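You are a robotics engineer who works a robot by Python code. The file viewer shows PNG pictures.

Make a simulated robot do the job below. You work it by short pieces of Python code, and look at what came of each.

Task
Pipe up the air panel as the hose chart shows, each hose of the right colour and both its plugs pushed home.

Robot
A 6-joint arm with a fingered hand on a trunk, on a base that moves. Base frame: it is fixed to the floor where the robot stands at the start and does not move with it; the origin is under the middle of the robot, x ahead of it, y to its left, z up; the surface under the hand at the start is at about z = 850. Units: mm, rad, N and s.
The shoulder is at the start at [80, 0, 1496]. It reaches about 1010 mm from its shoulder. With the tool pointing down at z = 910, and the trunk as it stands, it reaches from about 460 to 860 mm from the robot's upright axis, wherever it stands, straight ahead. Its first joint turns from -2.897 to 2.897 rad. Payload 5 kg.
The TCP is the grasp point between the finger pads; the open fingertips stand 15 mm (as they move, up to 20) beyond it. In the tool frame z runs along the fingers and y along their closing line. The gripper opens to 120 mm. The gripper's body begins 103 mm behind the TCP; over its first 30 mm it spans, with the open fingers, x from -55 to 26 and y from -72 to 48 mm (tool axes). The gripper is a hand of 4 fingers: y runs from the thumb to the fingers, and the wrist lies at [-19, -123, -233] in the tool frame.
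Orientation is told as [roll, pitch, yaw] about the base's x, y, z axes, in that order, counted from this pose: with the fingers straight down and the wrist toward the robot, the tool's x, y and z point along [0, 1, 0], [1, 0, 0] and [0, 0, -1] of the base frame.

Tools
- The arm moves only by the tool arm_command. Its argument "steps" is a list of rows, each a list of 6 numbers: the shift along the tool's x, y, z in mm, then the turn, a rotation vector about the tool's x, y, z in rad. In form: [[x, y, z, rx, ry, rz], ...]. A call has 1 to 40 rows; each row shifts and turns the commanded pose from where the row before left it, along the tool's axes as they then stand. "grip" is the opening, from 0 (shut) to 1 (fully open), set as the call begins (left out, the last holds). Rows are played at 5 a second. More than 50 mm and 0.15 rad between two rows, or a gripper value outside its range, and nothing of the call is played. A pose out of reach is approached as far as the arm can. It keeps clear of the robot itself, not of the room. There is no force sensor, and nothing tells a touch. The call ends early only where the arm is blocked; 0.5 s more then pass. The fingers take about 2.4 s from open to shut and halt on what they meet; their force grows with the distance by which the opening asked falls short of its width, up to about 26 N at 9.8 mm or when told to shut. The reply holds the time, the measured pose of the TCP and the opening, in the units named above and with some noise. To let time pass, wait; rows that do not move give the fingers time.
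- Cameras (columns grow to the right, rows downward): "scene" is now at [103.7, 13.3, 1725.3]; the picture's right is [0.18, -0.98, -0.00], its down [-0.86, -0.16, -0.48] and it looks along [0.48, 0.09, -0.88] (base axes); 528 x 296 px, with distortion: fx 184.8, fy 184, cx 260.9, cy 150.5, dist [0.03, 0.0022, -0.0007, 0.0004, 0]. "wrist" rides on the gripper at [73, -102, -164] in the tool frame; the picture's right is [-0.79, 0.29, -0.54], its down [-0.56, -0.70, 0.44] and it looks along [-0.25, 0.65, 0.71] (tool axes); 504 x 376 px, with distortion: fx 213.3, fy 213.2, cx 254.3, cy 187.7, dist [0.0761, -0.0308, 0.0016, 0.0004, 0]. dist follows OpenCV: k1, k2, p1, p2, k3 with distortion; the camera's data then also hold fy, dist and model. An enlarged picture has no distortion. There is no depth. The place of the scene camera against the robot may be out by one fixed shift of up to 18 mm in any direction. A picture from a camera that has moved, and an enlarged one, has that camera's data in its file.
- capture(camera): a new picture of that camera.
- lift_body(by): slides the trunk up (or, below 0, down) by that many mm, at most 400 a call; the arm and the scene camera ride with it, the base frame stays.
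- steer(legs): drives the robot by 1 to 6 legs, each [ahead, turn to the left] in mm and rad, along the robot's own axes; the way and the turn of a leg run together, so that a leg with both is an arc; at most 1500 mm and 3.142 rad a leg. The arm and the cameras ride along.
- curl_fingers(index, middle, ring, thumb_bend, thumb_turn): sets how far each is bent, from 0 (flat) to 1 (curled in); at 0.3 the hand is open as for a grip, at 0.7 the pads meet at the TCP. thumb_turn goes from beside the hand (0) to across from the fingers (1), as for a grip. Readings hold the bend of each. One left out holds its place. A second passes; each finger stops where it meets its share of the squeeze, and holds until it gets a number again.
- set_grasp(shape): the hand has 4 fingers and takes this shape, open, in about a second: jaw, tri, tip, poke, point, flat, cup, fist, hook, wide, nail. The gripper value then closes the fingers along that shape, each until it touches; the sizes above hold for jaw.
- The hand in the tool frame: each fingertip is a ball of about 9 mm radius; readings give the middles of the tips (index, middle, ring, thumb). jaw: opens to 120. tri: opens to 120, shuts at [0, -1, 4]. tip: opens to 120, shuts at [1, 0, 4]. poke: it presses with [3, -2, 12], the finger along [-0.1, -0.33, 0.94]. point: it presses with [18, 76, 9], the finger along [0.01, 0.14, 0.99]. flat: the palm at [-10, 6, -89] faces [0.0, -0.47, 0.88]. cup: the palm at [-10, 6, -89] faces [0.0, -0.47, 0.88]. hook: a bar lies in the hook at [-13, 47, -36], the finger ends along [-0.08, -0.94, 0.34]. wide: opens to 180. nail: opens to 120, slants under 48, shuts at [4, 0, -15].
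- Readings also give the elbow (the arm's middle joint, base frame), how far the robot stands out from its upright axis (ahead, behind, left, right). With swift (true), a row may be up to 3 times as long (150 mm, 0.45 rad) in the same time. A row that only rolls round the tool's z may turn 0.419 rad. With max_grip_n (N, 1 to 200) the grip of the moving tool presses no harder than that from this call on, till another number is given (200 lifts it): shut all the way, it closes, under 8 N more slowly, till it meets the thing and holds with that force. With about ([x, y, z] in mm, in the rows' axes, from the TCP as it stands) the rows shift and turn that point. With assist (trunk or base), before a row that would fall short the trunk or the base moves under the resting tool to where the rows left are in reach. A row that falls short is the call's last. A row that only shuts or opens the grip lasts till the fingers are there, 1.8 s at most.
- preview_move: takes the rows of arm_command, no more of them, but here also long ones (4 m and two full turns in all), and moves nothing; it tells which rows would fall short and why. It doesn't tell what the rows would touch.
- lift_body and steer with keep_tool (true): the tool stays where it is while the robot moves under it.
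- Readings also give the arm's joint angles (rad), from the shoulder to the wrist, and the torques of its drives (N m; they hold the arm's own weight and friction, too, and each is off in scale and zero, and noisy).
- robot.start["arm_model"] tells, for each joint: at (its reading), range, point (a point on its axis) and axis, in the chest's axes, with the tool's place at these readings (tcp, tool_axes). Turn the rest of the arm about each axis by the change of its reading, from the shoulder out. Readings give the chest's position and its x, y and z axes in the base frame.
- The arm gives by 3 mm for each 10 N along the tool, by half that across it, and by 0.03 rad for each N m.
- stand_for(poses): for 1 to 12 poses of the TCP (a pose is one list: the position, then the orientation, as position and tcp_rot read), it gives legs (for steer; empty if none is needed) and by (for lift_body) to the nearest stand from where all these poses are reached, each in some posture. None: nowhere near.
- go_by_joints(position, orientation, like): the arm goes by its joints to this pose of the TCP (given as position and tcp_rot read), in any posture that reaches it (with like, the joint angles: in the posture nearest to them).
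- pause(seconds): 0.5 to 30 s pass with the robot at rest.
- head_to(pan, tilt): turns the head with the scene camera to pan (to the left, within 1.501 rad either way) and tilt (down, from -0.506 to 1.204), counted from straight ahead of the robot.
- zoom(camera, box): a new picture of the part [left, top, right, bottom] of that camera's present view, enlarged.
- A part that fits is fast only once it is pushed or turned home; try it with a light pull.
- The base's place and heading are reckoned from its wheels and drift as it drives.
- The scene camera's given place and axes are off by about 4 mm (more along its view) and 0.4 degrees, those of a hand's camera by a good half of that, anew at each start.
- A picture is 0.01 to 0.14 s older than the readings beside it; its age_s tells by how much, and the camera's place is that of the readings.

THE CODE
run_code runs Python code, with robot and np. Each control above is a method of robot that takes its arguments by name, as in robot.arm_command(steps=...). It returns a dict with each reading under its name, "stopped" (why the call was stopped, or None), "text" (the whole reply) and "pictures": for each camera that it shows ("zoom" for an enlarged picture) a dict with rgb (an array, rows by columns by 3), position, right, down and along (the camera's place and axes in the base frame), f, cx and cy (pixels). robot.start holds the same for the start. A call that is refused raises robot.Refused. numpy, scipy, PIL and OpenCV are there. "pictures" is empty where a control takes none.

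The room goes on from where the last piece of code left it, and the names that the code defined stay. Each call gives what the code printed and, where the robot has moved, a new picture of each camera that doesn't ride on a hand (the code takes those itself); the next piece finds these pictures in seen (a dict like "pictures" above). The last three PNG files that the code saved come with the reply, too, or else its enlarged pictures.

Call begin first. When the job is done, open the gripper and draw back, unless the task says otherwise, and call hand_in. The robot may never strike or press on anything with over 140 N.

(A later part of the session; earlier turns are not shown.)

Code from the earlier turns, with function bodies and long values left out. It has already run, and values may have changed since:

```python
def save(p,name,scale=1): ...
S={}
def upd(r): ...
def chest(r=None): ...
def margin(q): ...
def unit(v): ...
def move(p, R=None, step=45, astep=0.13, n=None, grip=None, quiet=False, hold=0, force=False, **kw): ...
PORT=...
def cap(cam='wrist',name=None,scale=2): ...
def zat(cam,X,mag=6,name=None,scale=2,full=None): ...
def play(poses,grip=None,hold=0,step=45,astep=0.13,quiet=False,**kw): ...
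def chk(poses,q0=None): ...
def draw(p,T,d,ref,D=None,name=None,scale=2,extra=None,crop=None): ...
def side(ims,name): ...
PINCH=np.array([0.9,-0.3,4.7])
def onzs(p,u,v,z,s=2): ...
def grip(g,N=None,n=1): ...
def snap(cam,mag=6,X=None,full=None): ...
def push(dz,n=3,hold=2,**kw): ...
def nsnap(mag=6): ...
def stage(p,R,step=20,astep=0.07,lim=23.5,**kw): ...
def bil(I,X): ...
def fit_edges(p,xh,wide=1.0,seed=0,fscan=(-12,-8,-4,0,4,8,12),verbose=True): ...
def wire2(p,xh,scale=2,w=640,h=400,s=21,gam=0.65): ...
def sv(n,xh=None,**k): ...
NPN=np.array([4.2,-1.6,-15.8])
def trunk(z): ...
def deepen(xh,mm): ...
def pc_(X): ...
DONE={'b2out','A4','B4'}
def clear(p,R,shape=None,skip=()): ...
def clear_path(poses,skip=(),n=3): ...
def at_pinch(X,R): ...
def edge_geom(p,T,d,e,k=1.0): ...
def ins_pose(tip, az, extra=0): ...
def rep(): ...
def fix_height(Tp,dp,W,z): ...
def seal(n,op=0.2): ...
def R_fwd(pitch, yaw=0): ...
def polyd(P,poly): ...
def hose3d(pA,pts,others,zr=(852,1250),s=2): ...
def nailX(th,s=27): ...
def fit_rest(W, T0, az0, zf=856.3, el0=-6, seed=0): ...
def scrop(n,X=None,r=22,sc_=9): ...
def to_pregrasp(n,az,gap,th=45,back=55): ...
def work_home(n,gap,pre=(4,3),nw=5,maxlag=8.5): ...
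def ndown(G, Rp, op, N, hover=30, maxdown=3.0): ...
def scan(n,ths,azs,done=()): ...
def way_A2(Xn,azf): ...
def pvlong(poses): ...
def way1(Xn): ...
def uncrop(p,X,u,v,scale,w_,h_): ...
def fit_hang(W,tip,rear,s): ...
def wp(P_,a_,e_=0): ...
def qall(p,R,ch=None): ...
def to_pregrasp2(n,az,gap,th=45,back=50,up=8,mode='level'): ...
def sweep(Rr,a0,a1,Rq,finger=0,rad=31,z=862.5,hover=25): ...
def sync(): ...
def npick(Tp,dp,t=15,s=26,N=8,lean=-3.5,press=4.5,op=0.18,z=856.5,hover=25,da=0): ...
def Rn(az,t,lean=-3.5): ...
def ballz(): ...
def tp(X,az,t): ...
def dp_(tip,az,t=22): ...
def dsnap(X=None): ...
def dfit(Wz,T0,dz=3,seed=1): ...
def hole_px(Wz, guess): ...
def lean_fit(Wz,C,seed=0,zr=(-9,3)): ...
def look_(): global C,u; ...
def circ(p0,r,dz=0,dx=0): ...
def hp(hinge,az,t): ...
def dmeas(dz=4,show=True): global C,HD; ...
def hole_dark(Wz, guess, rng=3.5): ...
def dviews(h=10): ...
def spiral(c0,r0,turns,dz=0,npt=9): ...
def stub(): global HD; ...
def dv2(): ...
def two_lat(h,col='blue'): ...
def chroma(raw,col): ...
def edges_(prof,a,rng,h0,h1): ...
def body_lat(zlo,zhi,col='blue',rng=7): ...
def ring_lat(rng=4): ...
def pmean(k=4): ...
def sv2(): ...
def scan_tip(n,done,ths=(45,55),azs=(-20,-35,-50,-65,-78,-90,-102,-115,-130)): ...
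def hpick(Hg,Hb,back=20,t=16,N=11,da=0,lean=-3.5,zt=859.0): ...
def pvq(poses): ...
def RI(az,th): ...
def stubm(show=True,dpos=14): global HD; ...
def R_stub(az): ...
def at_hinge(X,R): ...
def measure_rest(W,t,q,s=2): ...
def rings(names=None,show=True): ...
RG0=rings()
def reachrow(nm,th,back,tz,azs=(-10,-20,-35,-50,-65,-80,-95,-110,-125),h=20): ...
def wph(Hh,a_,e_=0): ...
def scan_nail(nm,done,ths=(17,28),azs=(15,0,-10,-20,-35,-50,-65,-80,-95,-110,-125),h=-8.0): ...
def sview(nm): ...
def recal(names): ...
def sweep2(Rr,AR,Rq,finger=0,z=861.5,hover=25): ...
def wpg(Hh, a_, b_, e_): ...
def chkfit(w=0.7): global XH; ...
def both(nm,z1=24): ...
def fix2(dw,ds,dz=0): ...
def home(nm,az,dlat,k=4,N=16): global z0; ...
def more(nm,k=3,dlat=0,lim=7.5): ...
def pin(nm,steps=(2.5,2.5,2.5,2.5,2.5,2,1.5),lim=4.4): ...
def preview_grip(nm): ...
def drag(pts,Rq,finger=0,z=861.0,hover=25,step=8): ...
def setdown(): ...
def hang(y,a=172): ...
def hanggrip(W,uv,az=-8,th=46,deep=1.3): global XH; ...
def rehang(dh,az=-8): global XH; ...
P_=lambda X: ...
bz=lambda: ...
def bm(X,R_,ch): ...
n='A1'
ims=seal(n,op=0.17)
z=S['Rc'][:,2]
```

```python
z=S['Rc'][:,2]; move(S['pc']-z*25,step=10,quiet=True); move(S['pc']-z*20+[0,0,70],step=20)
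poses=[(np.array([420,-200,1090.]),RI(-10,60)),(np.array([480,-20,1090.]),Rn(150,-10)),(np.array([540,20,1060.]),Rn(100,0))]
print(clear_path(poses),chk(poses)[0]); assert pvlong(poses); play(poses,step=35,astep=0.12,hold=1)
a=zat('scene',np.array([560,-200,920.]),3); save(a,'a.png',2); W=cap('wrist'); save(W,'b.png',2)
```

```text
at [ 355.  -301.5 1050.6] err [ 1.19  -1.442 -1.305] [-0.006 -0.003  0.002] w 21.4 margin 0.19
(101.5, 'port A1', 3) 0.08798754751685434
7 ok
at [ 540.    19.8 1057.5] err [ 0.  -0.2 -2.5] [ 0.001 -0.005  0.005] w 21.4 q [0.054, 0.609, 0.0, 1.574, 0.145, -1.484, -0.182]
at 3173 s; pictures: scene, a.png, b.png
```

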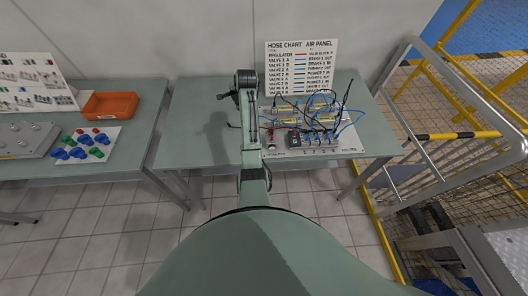

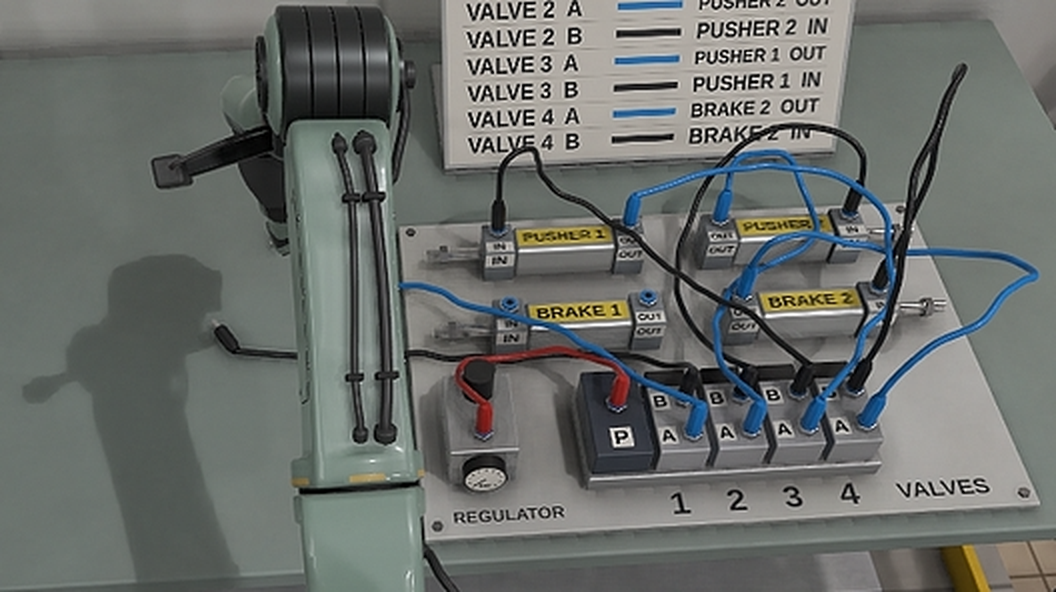

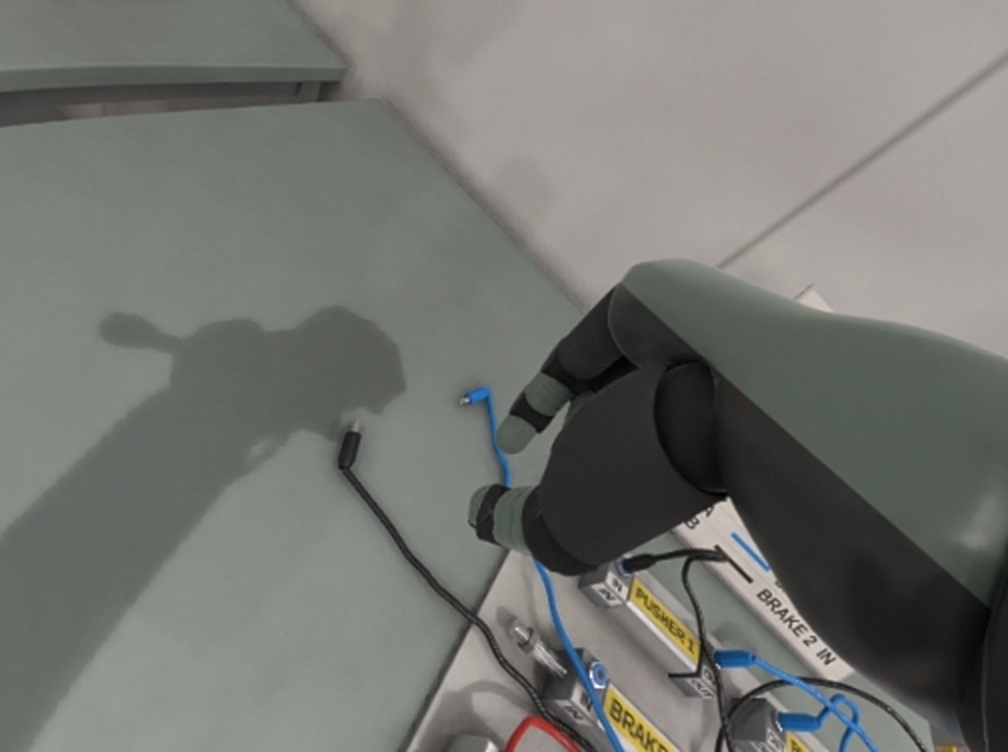

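```python
print(onzs(W,460,402,856,2),onzs(W,488,393,856,2),'black',onzs(W,356,422,856,2),onzs(W,344,468,856,2))
move(np.array([600,40,1060.]),Rn(110,0),step=25,quiet=True)
r=upd(robot.steer(legs=[[185,0]],keep_tool=True)); print(r['stopped']); sync(); S['Rc']=S['R'].copy(); trunk(1350); sync(); S['Rc']=S['R'].copy()
print(RG0['b1in'],RG0['b1out']); g=rings(['b1in','b1out'])
a=zat('scene',np.array([560,-200,920.]),3); save(a,'b.png',2)
```

```text
[723.447  36.451 856.   ] [762.216  17.117 856.   ] black [624.604  99.306 856.   ] [585.357  78.749 856.   ]
None
trunk [-47.1, 2.5, 1350.6] tool off [-0.8 -0.3  1.5] None
[ 0.196 -0.098] [ 0.076 -0.411]
{'b1in': [-7.5, 7.0], 'b1out': [1.2, 0.7]}
at 3180 s; pictures: scene, a.png, b.png
```

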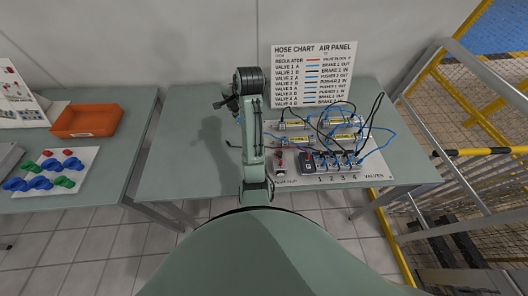

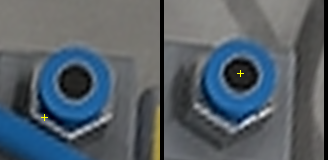

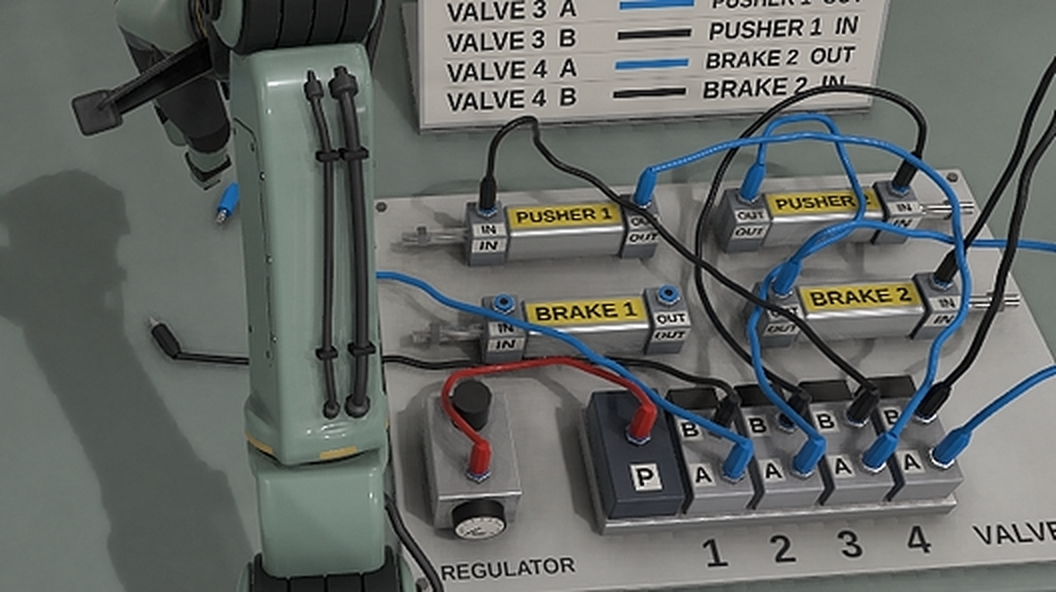

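```python
for k in PORT: PORT[k]=PORT[k]+[0.6,1.2,0]
print({k:v for k,v in S['r'].items() if 'stand' in k or 'out' in k})
print(DONE); n='b1out'
scan_nail('b1out',[],ths=(17,22,28,35),azs=(-35,-50,-65,-80,-95,-110,-125,-140))
scan_tip('b1out',[],ths=(45,55),azs=(-20,-35,-50,-65,-78,-90,-102,-115,-130))
cp,cR=chest()
for dx in (0,45,80):
  for z_ in (1350,1280,1220):
    ch=(np.array([cp[0]+dx,0,z_]),cR); print(dx,z_,[(t_,bm((745,26,859),Rn(153,t_),ch)) for t_ in (12,20,25)],[(a_,bm((720,10,859),Rn(a_,22),ch)) for a_ in (70,90,110)])
```

```text
{'stands out': [707.0, 296.0, 338.0, 338.0]}
{'A4', 'p2in', 'p1in', 'B3', 'B4', 'P', 'p1out', 'reg', 'p2out', 'B2', 'A3', 'A2', 'A1', 'b2out', 'b2in', 'B1'}
nail b1out [] 17 -35:-6 B1 | -50:-9 valves | -65:2 valves | -80:-22 reg | -95:-22 knob | -110:13 reg | -125:-9 b1rod | -140:9 p1rod
nail b1out [] 22 -35:-2 B1 | -50:-5 valves | -65:5 valves | -80:-12 reg | -95:-22 knob | -110:15 reg | -125:6 b1rod | -140:10 p1out
nail b1out [] 28 -35:6 B1 | -50:9 valves | -65:16 valves | -80:-6 reg | -95:-21 knob | -110:17 b1 | -125:16 b1 | -140:12 p1out
nail b1out [] 35 -35:14 b1 | -50:17 b1 | -65:17 b1 | -80:-0 reg | -95:1 knob | -110:17 b1 | -125:16 b1 | -140:16 p1out
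b1out [] 45 -20:10 b1 | -35:10 b1 | -50:10 b1 | -65:10 b1 | -78:11 b1 | -90:11 b1 | -102:11 b1 | -115:11 b1 | -130:10 b1
b1out [] 55 -20:11 b1 | -35:11 b1 | -50:11 b1 | -65:11 b1 | -78:11 b1 | -90:11 b1 | -102:11 b1 | -115:11 b1 | -130:11 b1
0 1350 [(12, '--'), (20, '--'), (25, '--')] [(70, '0.89'), (90, '0.82'), (110, '0.70')]
0 1280 [(12, '0.31'), (20, '--'), (25, '--')] [(70, '0.70'), (90, '0.66'), (110, '0.56')]
0 1220 [(12, '0.37'), (20, '--'), (25, '--')] [(70, '0.56'), (90, '0.53'), (110, '0.45')]
45 1350 [(12, '0.47'), (20, '--'), (25, '--')] [(70, '0.83'), (90, '0.75'), (110, '0.62')]
45 1280 [(12, '0.32'), (20, '0.34'), (25, '--')] [(70, '0.64'), (90, '0.59'), (110, '0.48')]
45 1220 [(12, '0.21'), (20, '0.22'), (25, '0.25')] [(70, '0.49'), (90, '0.45'), (110, '0.36')]
80 1350 [(12, '0.37'), (20, '0.37'), (25, '0.34')] [(70, '0.78'), (90, '0.71'), (110, '0.57')]
80 1280 [(12, '0.23'), (20, '0.22'), (25, '0.23')] [(70, '0.60'), (90, '0.54'), (110, '0.42')]
80 1220 [(12, '0.13'), (20, '0.12'), (25, '0.12')] [(70, '0.44'), (90, '0.40'), (110, '0.31')]
at 3180 s; pictures: none, as the robot has not moved
```

```python
r=upd(robot.steer(legs=[[45,0]],keep_tool=True)); print(r['stopped']); sync(); S['Rc']=S['R'].copy()
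upd(robot.set_grasp(shape='nail')); grip(0.18,10,0)
poses=[(np.array([700,50,990.]),Rn(140,5)),(np.array([735,45,925.]),Rn(153,10))]; print(clear_path(poses),chk(poses)[0]); assert pvlong(poses); play(poses,step=25,astep=0.1,hold=1)
trunk(1280); sync(); S['Rc']=S['R'].copy()
W=snap('wrist',2.5,np.array([745,20,856.])); save(W,'a.png',2)
```

```text
None
grip 0.18 w 22.3 [3.8, 18.6, -15.2] [2.5, -21.1, -17.8]
(77.4, 'table', 4) 0.11476569587178309
3 ok
at [734.4  44.7 925.6] err [-0.6 -0.3  0.6] [ 0.    -0.001 -0.001] w 22.1 q [0.175, 0.789, 0.0, 1.049, 0.726, -1.698, -1.049]
trunk [-1.0, 2.3, 1280.5] tool off [ 0.  -0.6  2.2] None
at 3190 s; pictures: scene, a.png
```

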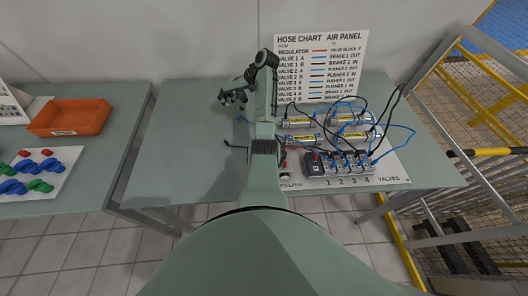

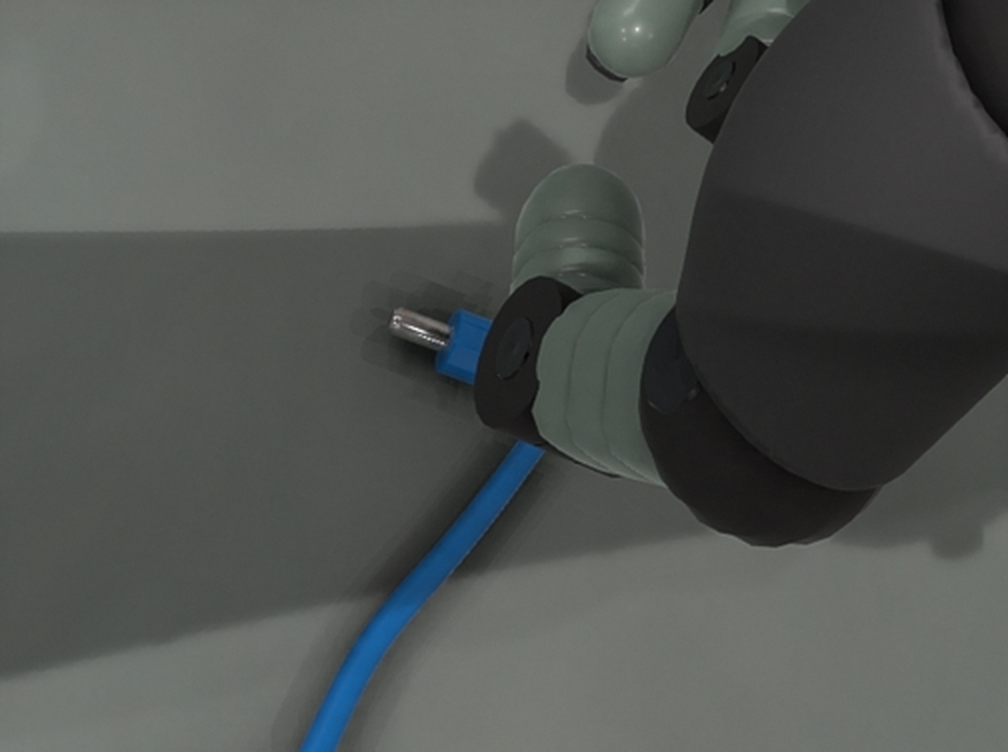

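```python
move(S['pc']-S['Rc'][:,0]*35+[0,0,5],Rn(153,5),step=20,hold=2,quiet=True)
W=snap('wrist',2.5,np.array([745,20,856.])); save(W,'a.png',2)
```

```text
at 3191 s; pictures: scene, a.png
```

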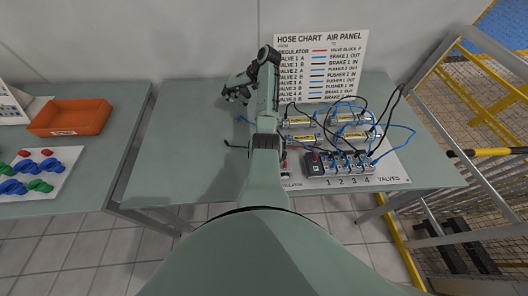

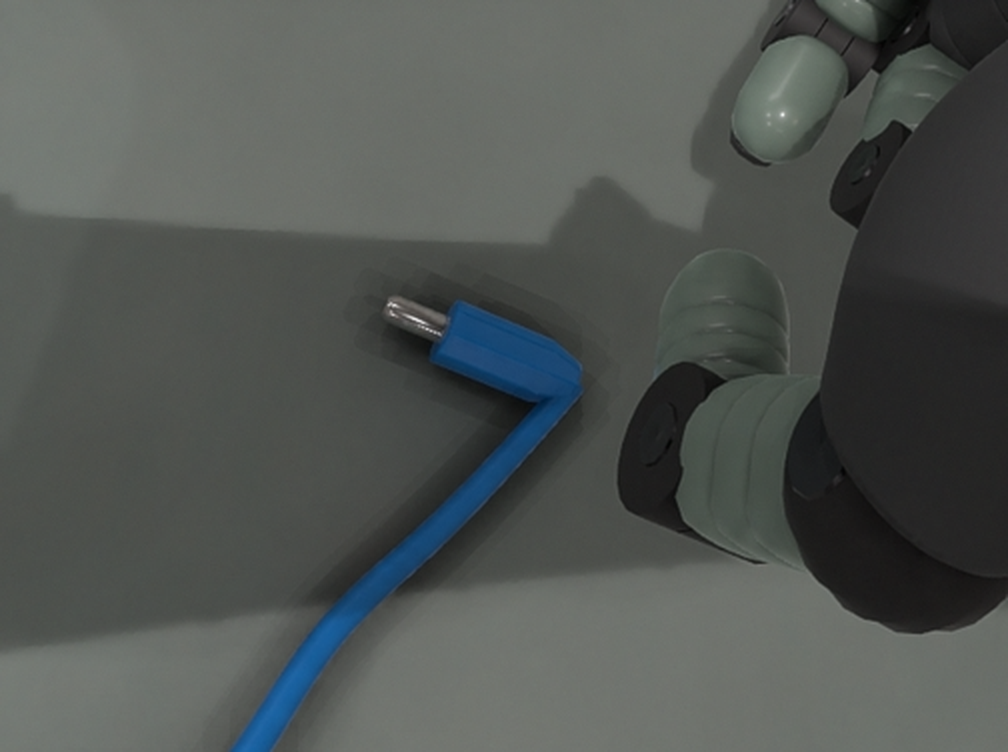

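```python
Tp,dp,im=measure_rest(W,(386,308),(577,384)); side([im],'a.png')
Hg=Tp-dp*46; h1=onzs(W,440,525,854,2); dh=unit((h1-Hg)*[1,1,0]); print(Hg,h1,np.degrees(np.arctan2(dh[1],dh[0])))
azp=np.degrees(np.arctan2(dp[1],dp[0])); Rp=Rn(azp,20)
for s_ in (24,26):
    G=Tp-dp*s_; G[2]=858.5; Pg=G-Rp@NPN; th_=Pg+Rp@np.array(S['r']['fingertips'][3]); v=(th_-Hg)*[1,1,0]; print(s_,'thumb to hose',np.linalg.norm(v-dh*(v@dh)),qall(Pg,Rp),clear(Pg,Rp,skip=('table',)))
```

```text
len 46.1
T [720.363  37.546 855.419] az 156.2 el -3.6 score 95.2
[762.355  18.992 858.313] [732.384  -7.176 854.   ] -138.87578225738048
24 thumb to hose 10.741588465588793 [array([ 0.21,  1.05,  0.  ,  0.45,  0.76, -1.63, -1.22])] [(29.7, 'chart', 19), (67.3, 'panel', 5), (94.9, 'p1rod', 5)]
26 thumb to hose 8.933116577897804 [array([ 0.21,  1.07,  0.  ,  0.41,  0.76, -1.61, -1.24])] [(27.8, 'chart', 19), (66.7, 'panel', 5), (95.3, 'p1rod', 5)]
at 3191 s; pictures: a.png
```

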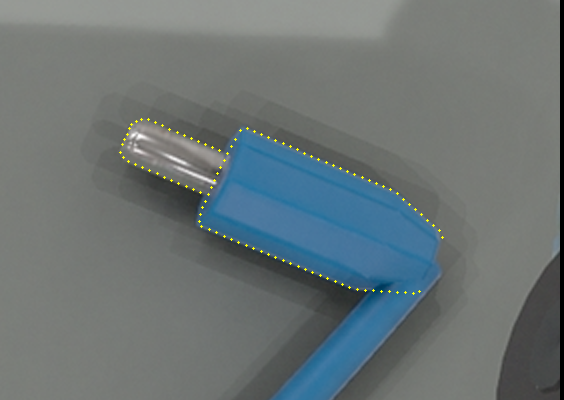

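```python
yt=Rp[:,1]; XH,H=npick(Tp+unit(yt*[1,1,0])*1.3,dp,t=20,s=24.5,N=10,op=0.17); side([wire2(H,XH,1.8,560,400,gam=0.55),draw(nsnap(3),None,None,None,scale=1.1)],'a.png'); print(H['k'])
```

```text
grip 0.17 w 21.3 [3.0, 19.9, -15.2] [3.4, -19.8, -15.6]
servo left [-0.58  -0.144  0.036] [ 0.005 -0.003 -0.003] its 1
down [0.88  0.044 3.364] lag 5.0 tips z [862.078 862.607]
grip 0 w 5.1 [6.5, 7.3, -15.1] [3.0, -17.9, -17.1]
spacing 25.5
lifted, spacing 26.6
tip [27.1 -9.  -3.7] th,yaw,roll [ 18.2  -8.5 -12.4] facing 6.4 s 25.2 off [-1.7 -0.1  5.2] k -1.9 | alt 47.7@6.4 47.7@6.4 47.6@6.8 43.5@1.9 42.5@7.5 42.0@-7.2
0.9807012512679398
at 3202 s; pictures: scene, a.png
```

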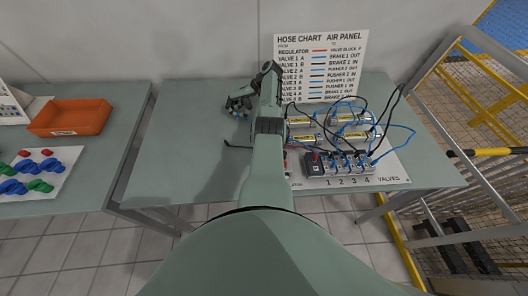

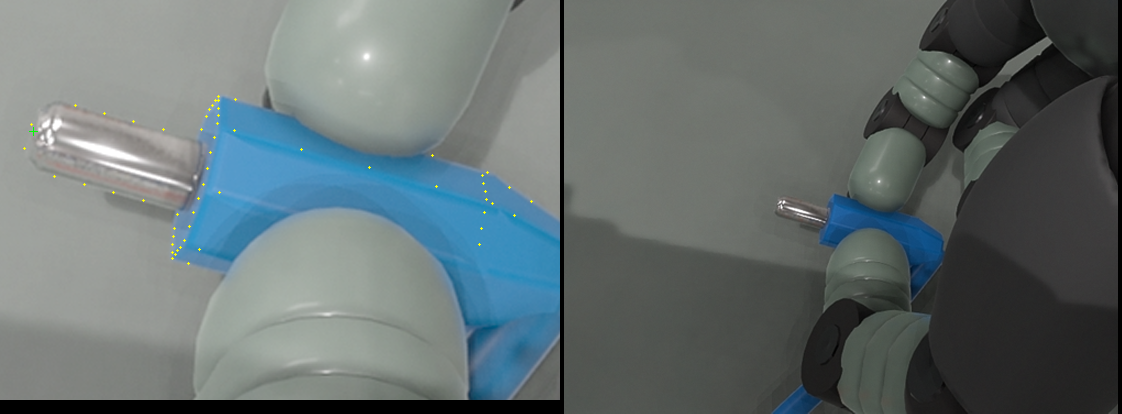

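```python
XH=deepen(XH,1.5); print(XH)
mid=S['p']+S['R']@((np.array(S['r']['fingertips'][0])+S['r']['fingertips'][3])/2); print(mid)
stage(*at_pinch(mid+[-10,-5,35],Rn(125,15)),step=8,astep=0.07)
stage(*at_pinch(mid+[-12,0,50],Rn(80,12)),step=8,astep=0.07,hold=1)
H=nsnap(); X2=fit_edges(H,XH,wide=0.6)
cp,cR=chest()
for bx in (-1,-70,-140,-200):
  for z_ in (1280,1350,1420):
    ch=(np.array([bx,0,z_]),cR); f=lambda pr:(lambda q:'%.2f'%max(margin(k) for k in q) if q else '--')(qall(*pr,ch))
    Rg=RI(-100,45)
    print(bx,z_,'port',f(wp(PORT[n]+[0,0,-8],-110)),'home',f((PORT[n]+[0,0,14]-Rg@PINCH,Rg)),'w',[f(wph(H_,-110)) for H_ in ((700,-10,1020),(640,-70,1180),(560,-200,1330),(520,-400,1330),(560,-520,1250),(575,-480,1120))])
side([wire2(H,X2,1.8,560,400,gam=0.55),draw(nsnap(2),None,None,None,scale=1.1)],'a.png')
```

```text
[26.712 -8.264 -2.456  0.318 -0.148 -0.216]
[740.895  25.818 884.588]
at [736.6  25.5 903. ] spacing 26.6 [6.9, 8.0, -15.8] [3.3, -18.3, -17.6]
at [736.   24.2 918. ] spacing 26.6 [6.9, 8.0, -15.8] [3.3, -18.3, -17.6]
tip [24.8 -5.4  1.1] th,yaw,roll [ 31.4  -0.7 -14.8] facing -8.6 s 26.1 off [-2.5  0.1  4.2] k -2.7 | alt 50.1@-8.5 50.1@8.3 50.0@8.4 49.8@8.0 49.7@8.0 44.8@13.3
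-1 1280 port 0.74 home 0.48 w ['0.35', '0.33', '0.32', '0.37', '0.68', '0.73']
-1 1350 port 0.89 home 0.59 w ['0.38', '0.35', '0.36', '0.40', '0.73', '0.80']
-1 1420 port 0.94 home 0.74 w ['0.41', '0.38', '0.41', '0.41', '0.77', '0.91']
-70 1280 port 0.83 home 0.60 w ['0.41', '0.38', '0.38', '0.47', '0.77', '0.89']
-70 1350 port 0.89 home 0.76 w ['0.45', '0.40', '0.41', '0.55', '0.86', '0.99']
-70 1420 port 0.93 home 0.92 w ['--', '0.43', '0.46', '0.62', '0.96', '1.08']
-140 1280 port 0.85 home 0.67 w ['--', '0.43', '0.44', '0.57', '0.85', '0.95']
-140 1350 port 0.90 home 0.82 w ['--', '0.46', '0.47', '0.63', '0.93', '1.03']
-140 1420 port 0.83 home 0.97 w ['--', '0.49', '0.51', '0.70', '1.01', '1.07']
-200 1280 port 0.87 home 0.75 w ['--', '0.50', '0.49', '0.65', '0.94', '0.95']
-200 1350 port 0.72 home 0.89 w ['--', '0.52', '0.52', '0.70', '0.99', '0.85']
-200 1420 port -- home 1.04 w ['--', '0.25', '0.56', '0.76', '0.93', '0.65']
at 3208 s; pictures: scene, a.png
```

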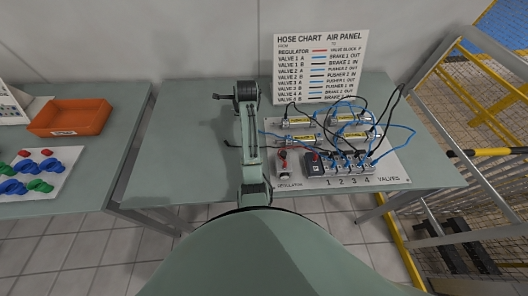

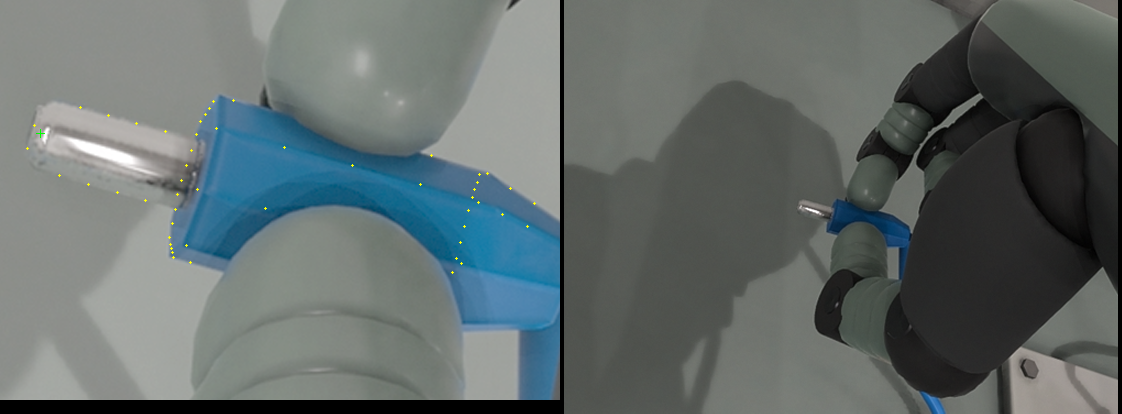

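```python
trunk(1380); sync(); S['Rc']=S['R'].copy()
A1h=PORT['A1']+[0,0,32]
Ws=[((715,0,985),-105,-55),((690,-25,1060),-110,-20),((640,-70,1180),-110,0)]
poses=[wph(*w) for w in Ws]; print([round(np.linalg.norm(np.array(w[0])-A1h)) for w in Ws],clear_path(poses),chk(poses)[0]); assert pvlong(poses)
for p_,R_ in poses: stage(p_,R_,step=12,astep=0.06,hold=1)
H=nsnap(); a=zat('scene',np.array([560,-200,1000.]),2.2); save(a,'a.png',2); side([wire2(H,XH,1.8,560,400,gam=0.55),draw(nsnap(1.5),None,None,None,scale=1.1)],'b.png')
```

```text
trunk [-1.6, 2.6, 1379.5] tool off [ 1.214  0.516 -1.831] None
[443, 421, 411] (73.6, 'table', 4) 0.32161043749277396
6 ok
at [720.   10.3 966.8] spacing 26.6 [6.9, 8.0, -15.8] [3.3, -18.3, -17.6]
at [ 691.3  -28.7 1039.6] spacing 26.6 [6.9, 8.0, -15.8] [3.3, -18.3, -17.6]
at [ 639.7  -80.3 1159.3] spacing 26.6 [6.9, 8.0, -15.8] [3.3, -18.3, -17.6]
at 3218 s; pictures: scene, a.png, b.png
```

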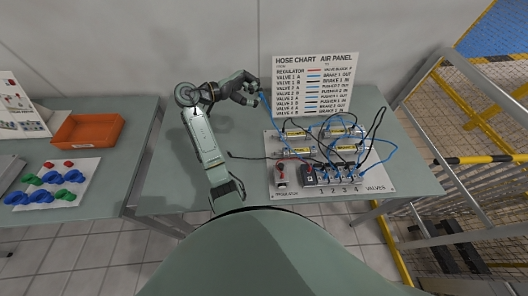

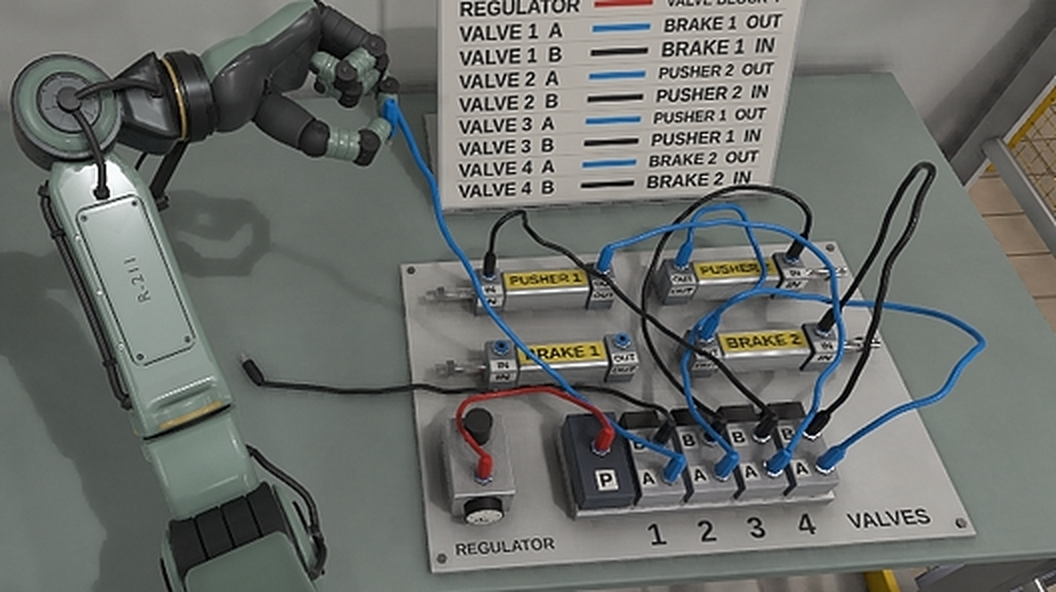

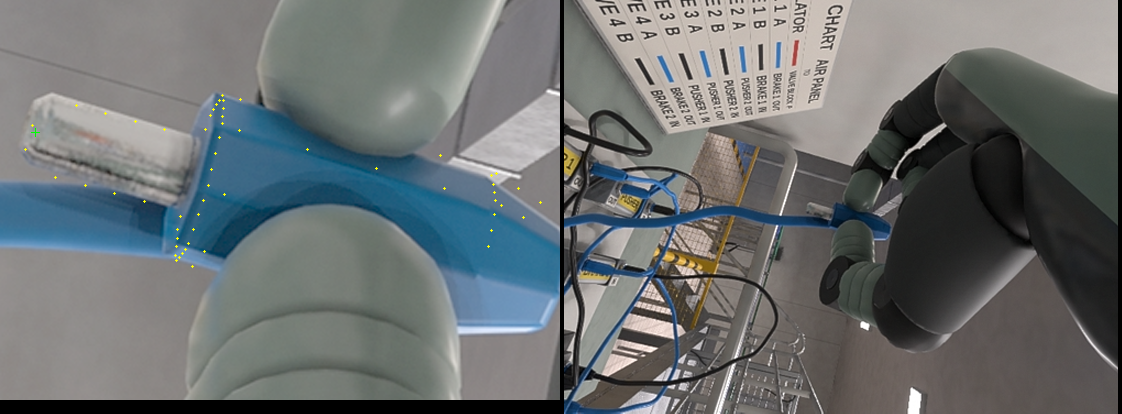

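```python
Ws=[((570,-190,1310),-110,0),((520,-380,1330),-110,0),((550,-510,1270),-105,0),((570,-520,1170),-105,0)]
poses=[wph(*w) for w in Ws]; print([round(np.linalg.norm(np.array(w[0])-A1h)) for w in Ws],clear_path(poses),chk(poses)[0]); assert pvlong(poses)
for p_,R_ in poses: stage(p_,R_,step=16,astep=0.06,hold=1)
H=nsnap(); a=zat('scene',np.array([520,-380,1000.]),2.2); save(a,'a.png',2); side([wire2(H,XH,1.8,560,400,gam=0.55),draw(cap('wrist'),None,None,None,scale=1.4)],'b.png')
```

```text
[418, 408, 410, 352] (165.6, 'port B1', 16) 0.3708093506096155
7 ok
at [ 569.4 -202.6 1289.4] spacing 26.6 [6.9, 8.0, -15.8] [3.3, -18.3, -17.6]
at [ 520.5 -392.2 1310.4] spacing 26.6 [6.9, 8.0, -15.8] [3.3, -18.3, -17.6]
at [ 550.7 -521.7 1248.7] spacing 26.6 [6.9, 8.0, -15.8] [3.3, -18.3, -17.6]
at [ 573.1 -531.4 1148.3] spacing 26.6 [6.9, 8.0, -15.8] [3.3, -18.3, -17.6]
at 3229 s; pictures: scene, a.png, b.png
```

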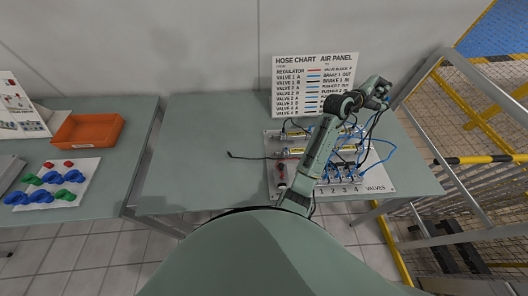

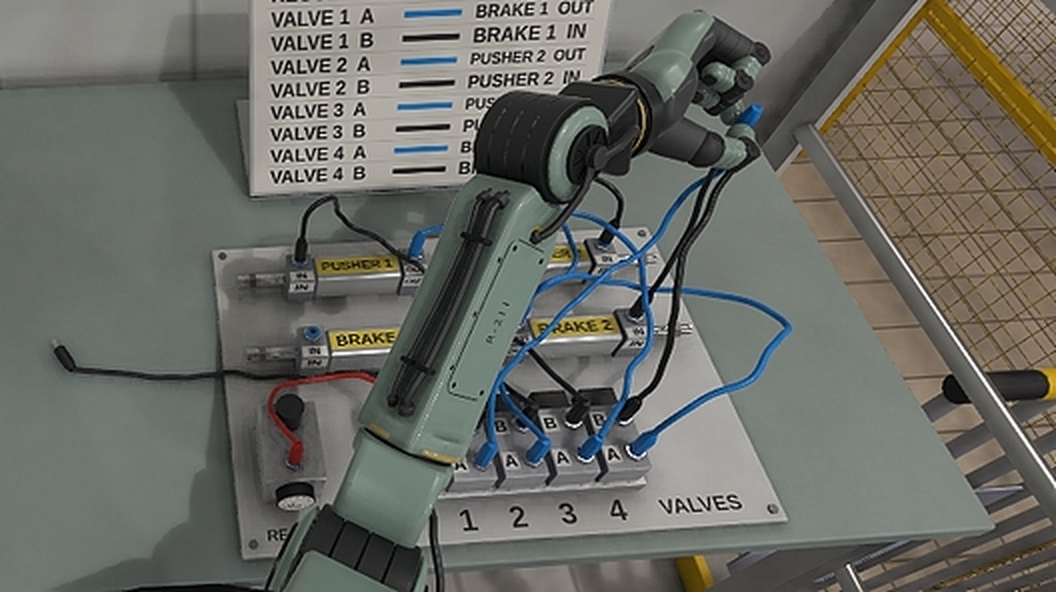

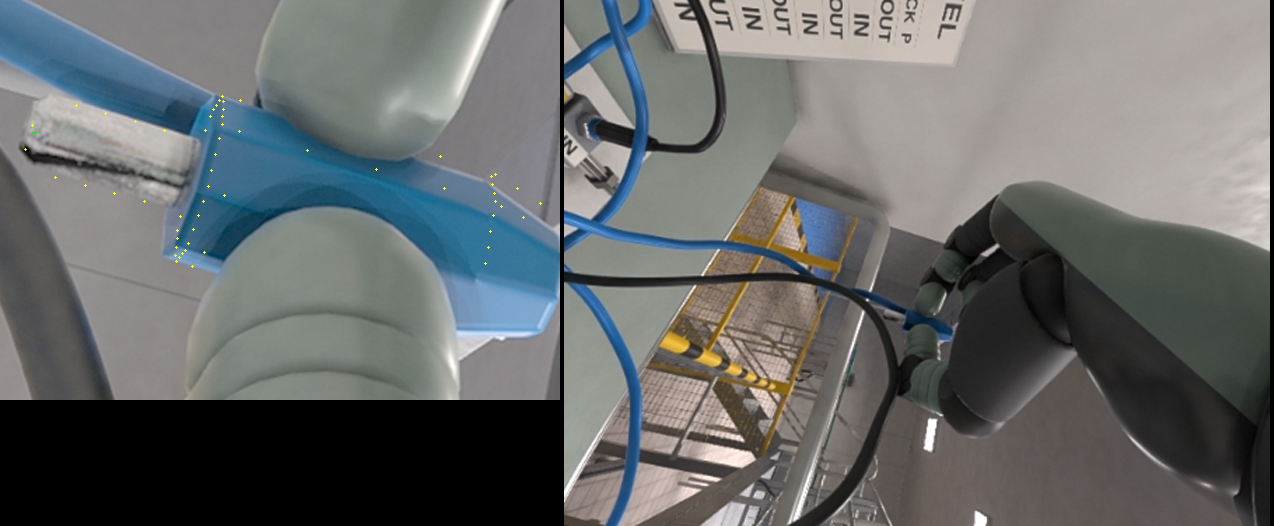

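```python
Ws=[((578,-470,1172),-105,0),((572,-410,1110),-108,0)]
poses=[wph(*w) for w in Ws]; print(clear_path(poses),chk(poses)[0]); assert pvlong(poses)
for p_,R_ in poses: stage(p_,R_,step=12,astep=0.06,hold=1)
H=nsnap(); a=zat('scene',np.array([520,-380,1000.]),2.2); save(a,'a.png',2); side([wire2(H,XH,1.8,560,400,gam=0.55),draw(cap('wrist'),None,None,None,scale=1.6)],'b.png')
```

```text
(124.1, 'port P', 16) 0.7129821826764118
2 ok
at [ 579.3 -484.2 1152.6] spacing 26.6 [6.9, 8.0, -15.8] [3.3, -18.3, -17.6]
at [ 573.7 -421.7 1088.3] spacing 26.6 [6.9, 8.0, -15.8] [3.3, -18.3, -17.6]
at 3233 s; pictures: scene, a.png, b.png
```

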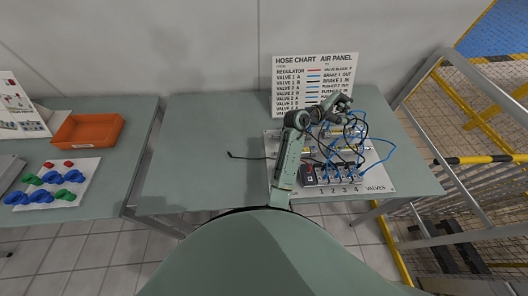

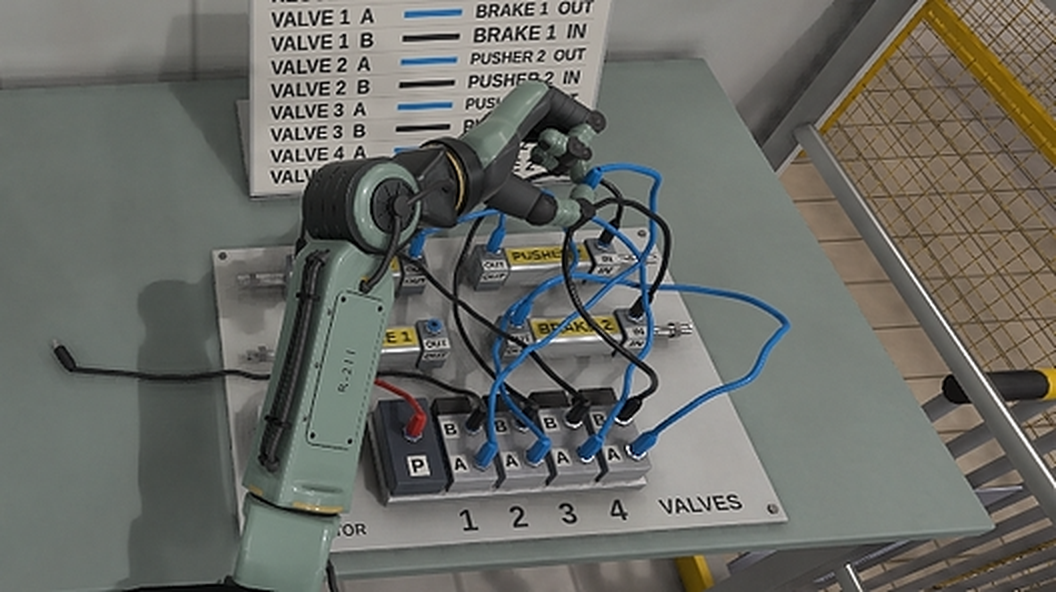

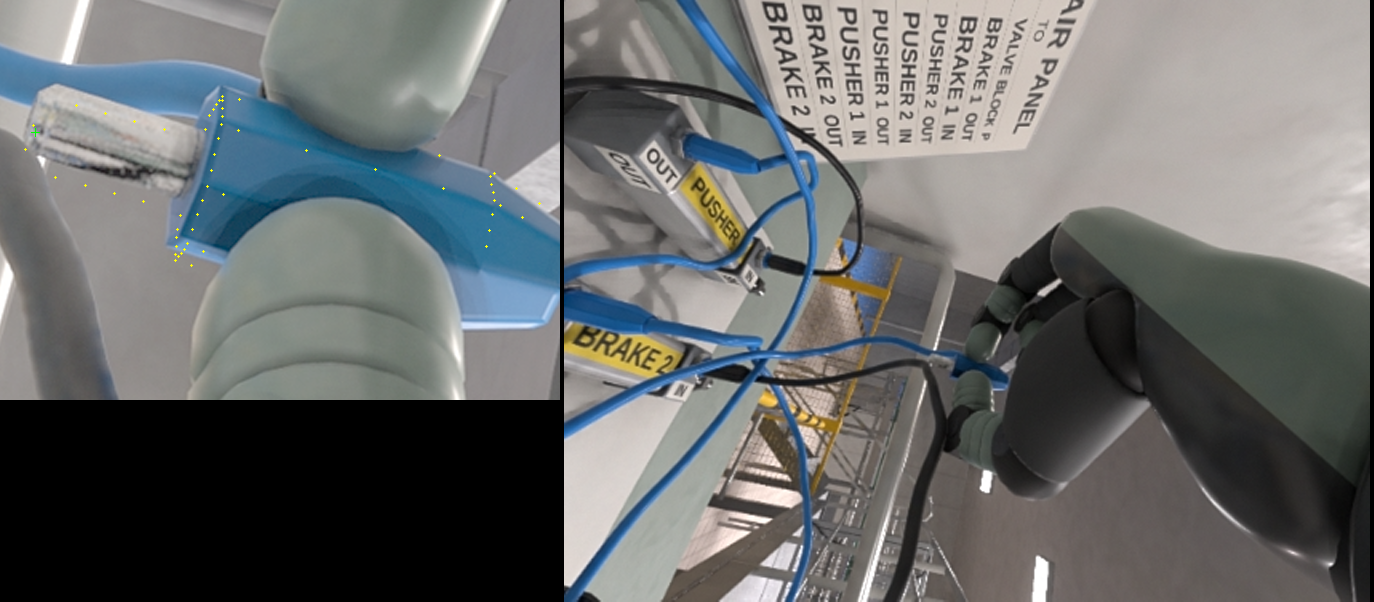

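```python
stage(*wph((578,-430,1190),-108,0),step=10,hold=3)
H=nsnap(); a=zat('scene',np.array([520,-400,1000.]),2.6); save(a,'a.png',2); side([wire2(H,XH,1.8,560,400,gam=0.55),draw(cap('wrist'),None,None,None,scale=1.6)],'b.png')
```

```text
at [ 576.7 -443.7 1170.3] spacing 26.6 [6.9, 8.0, -15.8] [3.3, -18.3, -17.6]
at 3236 s; pictures: scene, a.png, b.png
```

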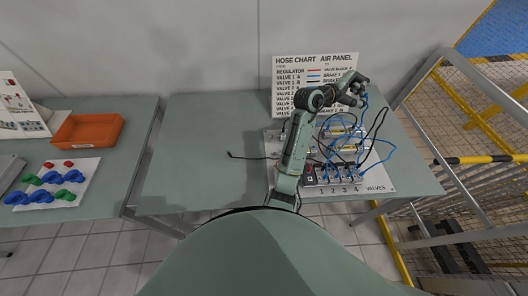

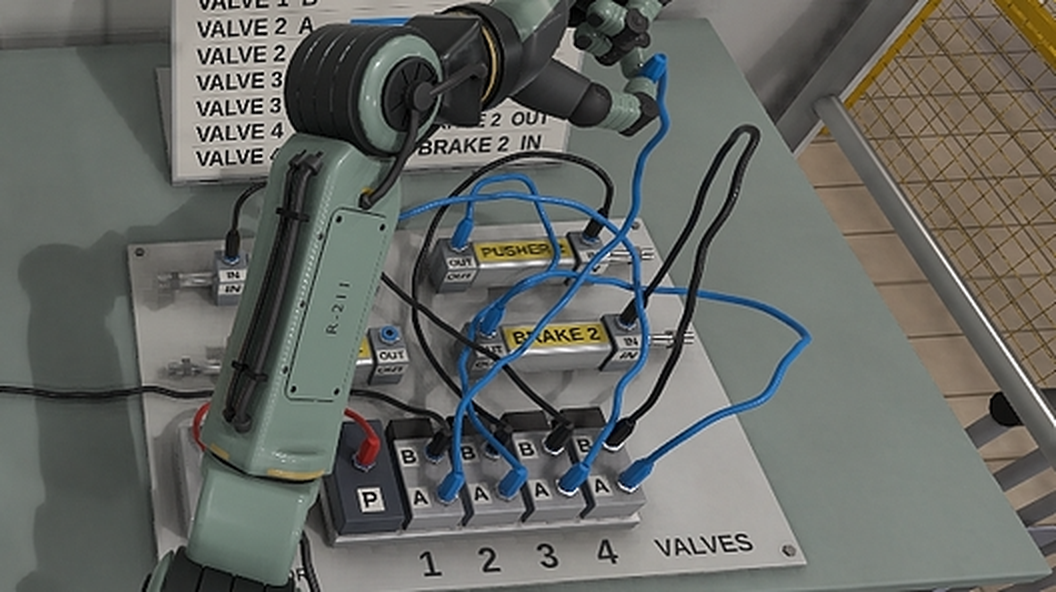

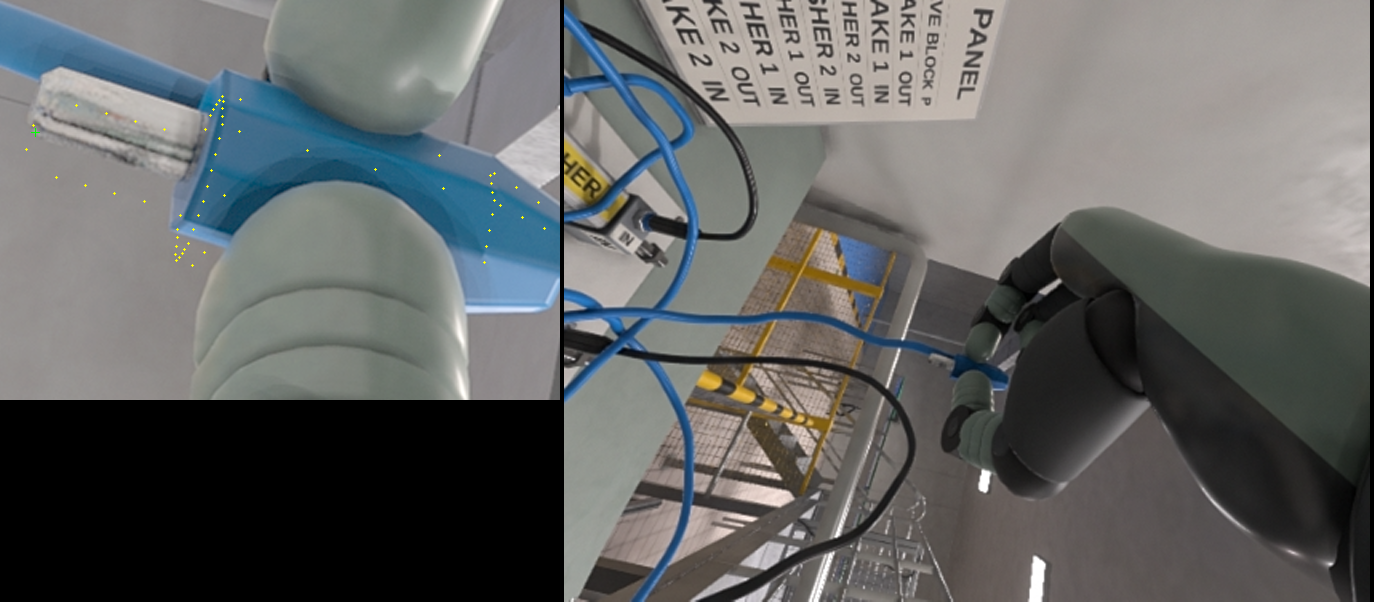

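```python
Ws=[((575,-380,1150),-110,0),((568,-335,1070),-111,0),((562,-314,1010),-112,0)]
poses=[wph(*w) for w in Ws]; print(clear_path(poses),chk(poses)[0],[ (a_,clear(*wp(PORT[n]+[0,0,-9],a_),skip=(n,))[0]) for a_ in (-106,-110,-114,-118)]); assert pvlong(poses+[wp(PORT[n]+[0,0,-9],-112)])
for p_,R_ in poses: stage(p_,R_,step=11,astep=0.06,hold=1)
g=rings(['b1out'],show=False)
H=nsnap(); X2=fit_edges(H,XH,wide=0.6); a=zat('scene',np.array([540,-340,950.]),3); save(a,'a.png',2); side([wire2(H,X2,1.8,560,400,gam=0.55),draw(cap('wrist'),None,None,None,scale=1.6)],'b.png')
```

```text
(39.0, 'knob', 16) 0.664728318011548 [(-106, (4.9, 'reg', 16)), (-110, (7.0, 'b1rod', 16)), (-114, (-6.8, 'b1rod', 16)), (-118, (-20.4, 'b1rod', 16))]
4 ok
at [ 573.8 -392.1 1127.9] spacing 26.6 [6.9, 8.0, -15.8] [3.3, -18.3, -17.6]
at [ 567.8 -347.2 1050.5] spacing 26.6 [6.9, 8.0, -15.8] [3.3, -18.3, -17.6]
at [ 563.2 -326.2  988.6] spacing 26.6 [6.9, 8.0, -15.8] [3.3, -18.3, -17.6]
{'b1out': [0.3, -0.4]}
tip [27.5 -8.4 -4.2] th,yaw,roll [ 17.5  -7.2 -15.4] facing 6.5 s 25.3 off [-1.6 -0.1  5. ] k -2.7 | alt 54.0@6.6 51.6@7.5 51.6@7.8 49.1@3.1 45.5@-5.4 45.5@-5.5
at 3241 s; pictures: scene, a.png, b.png
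```

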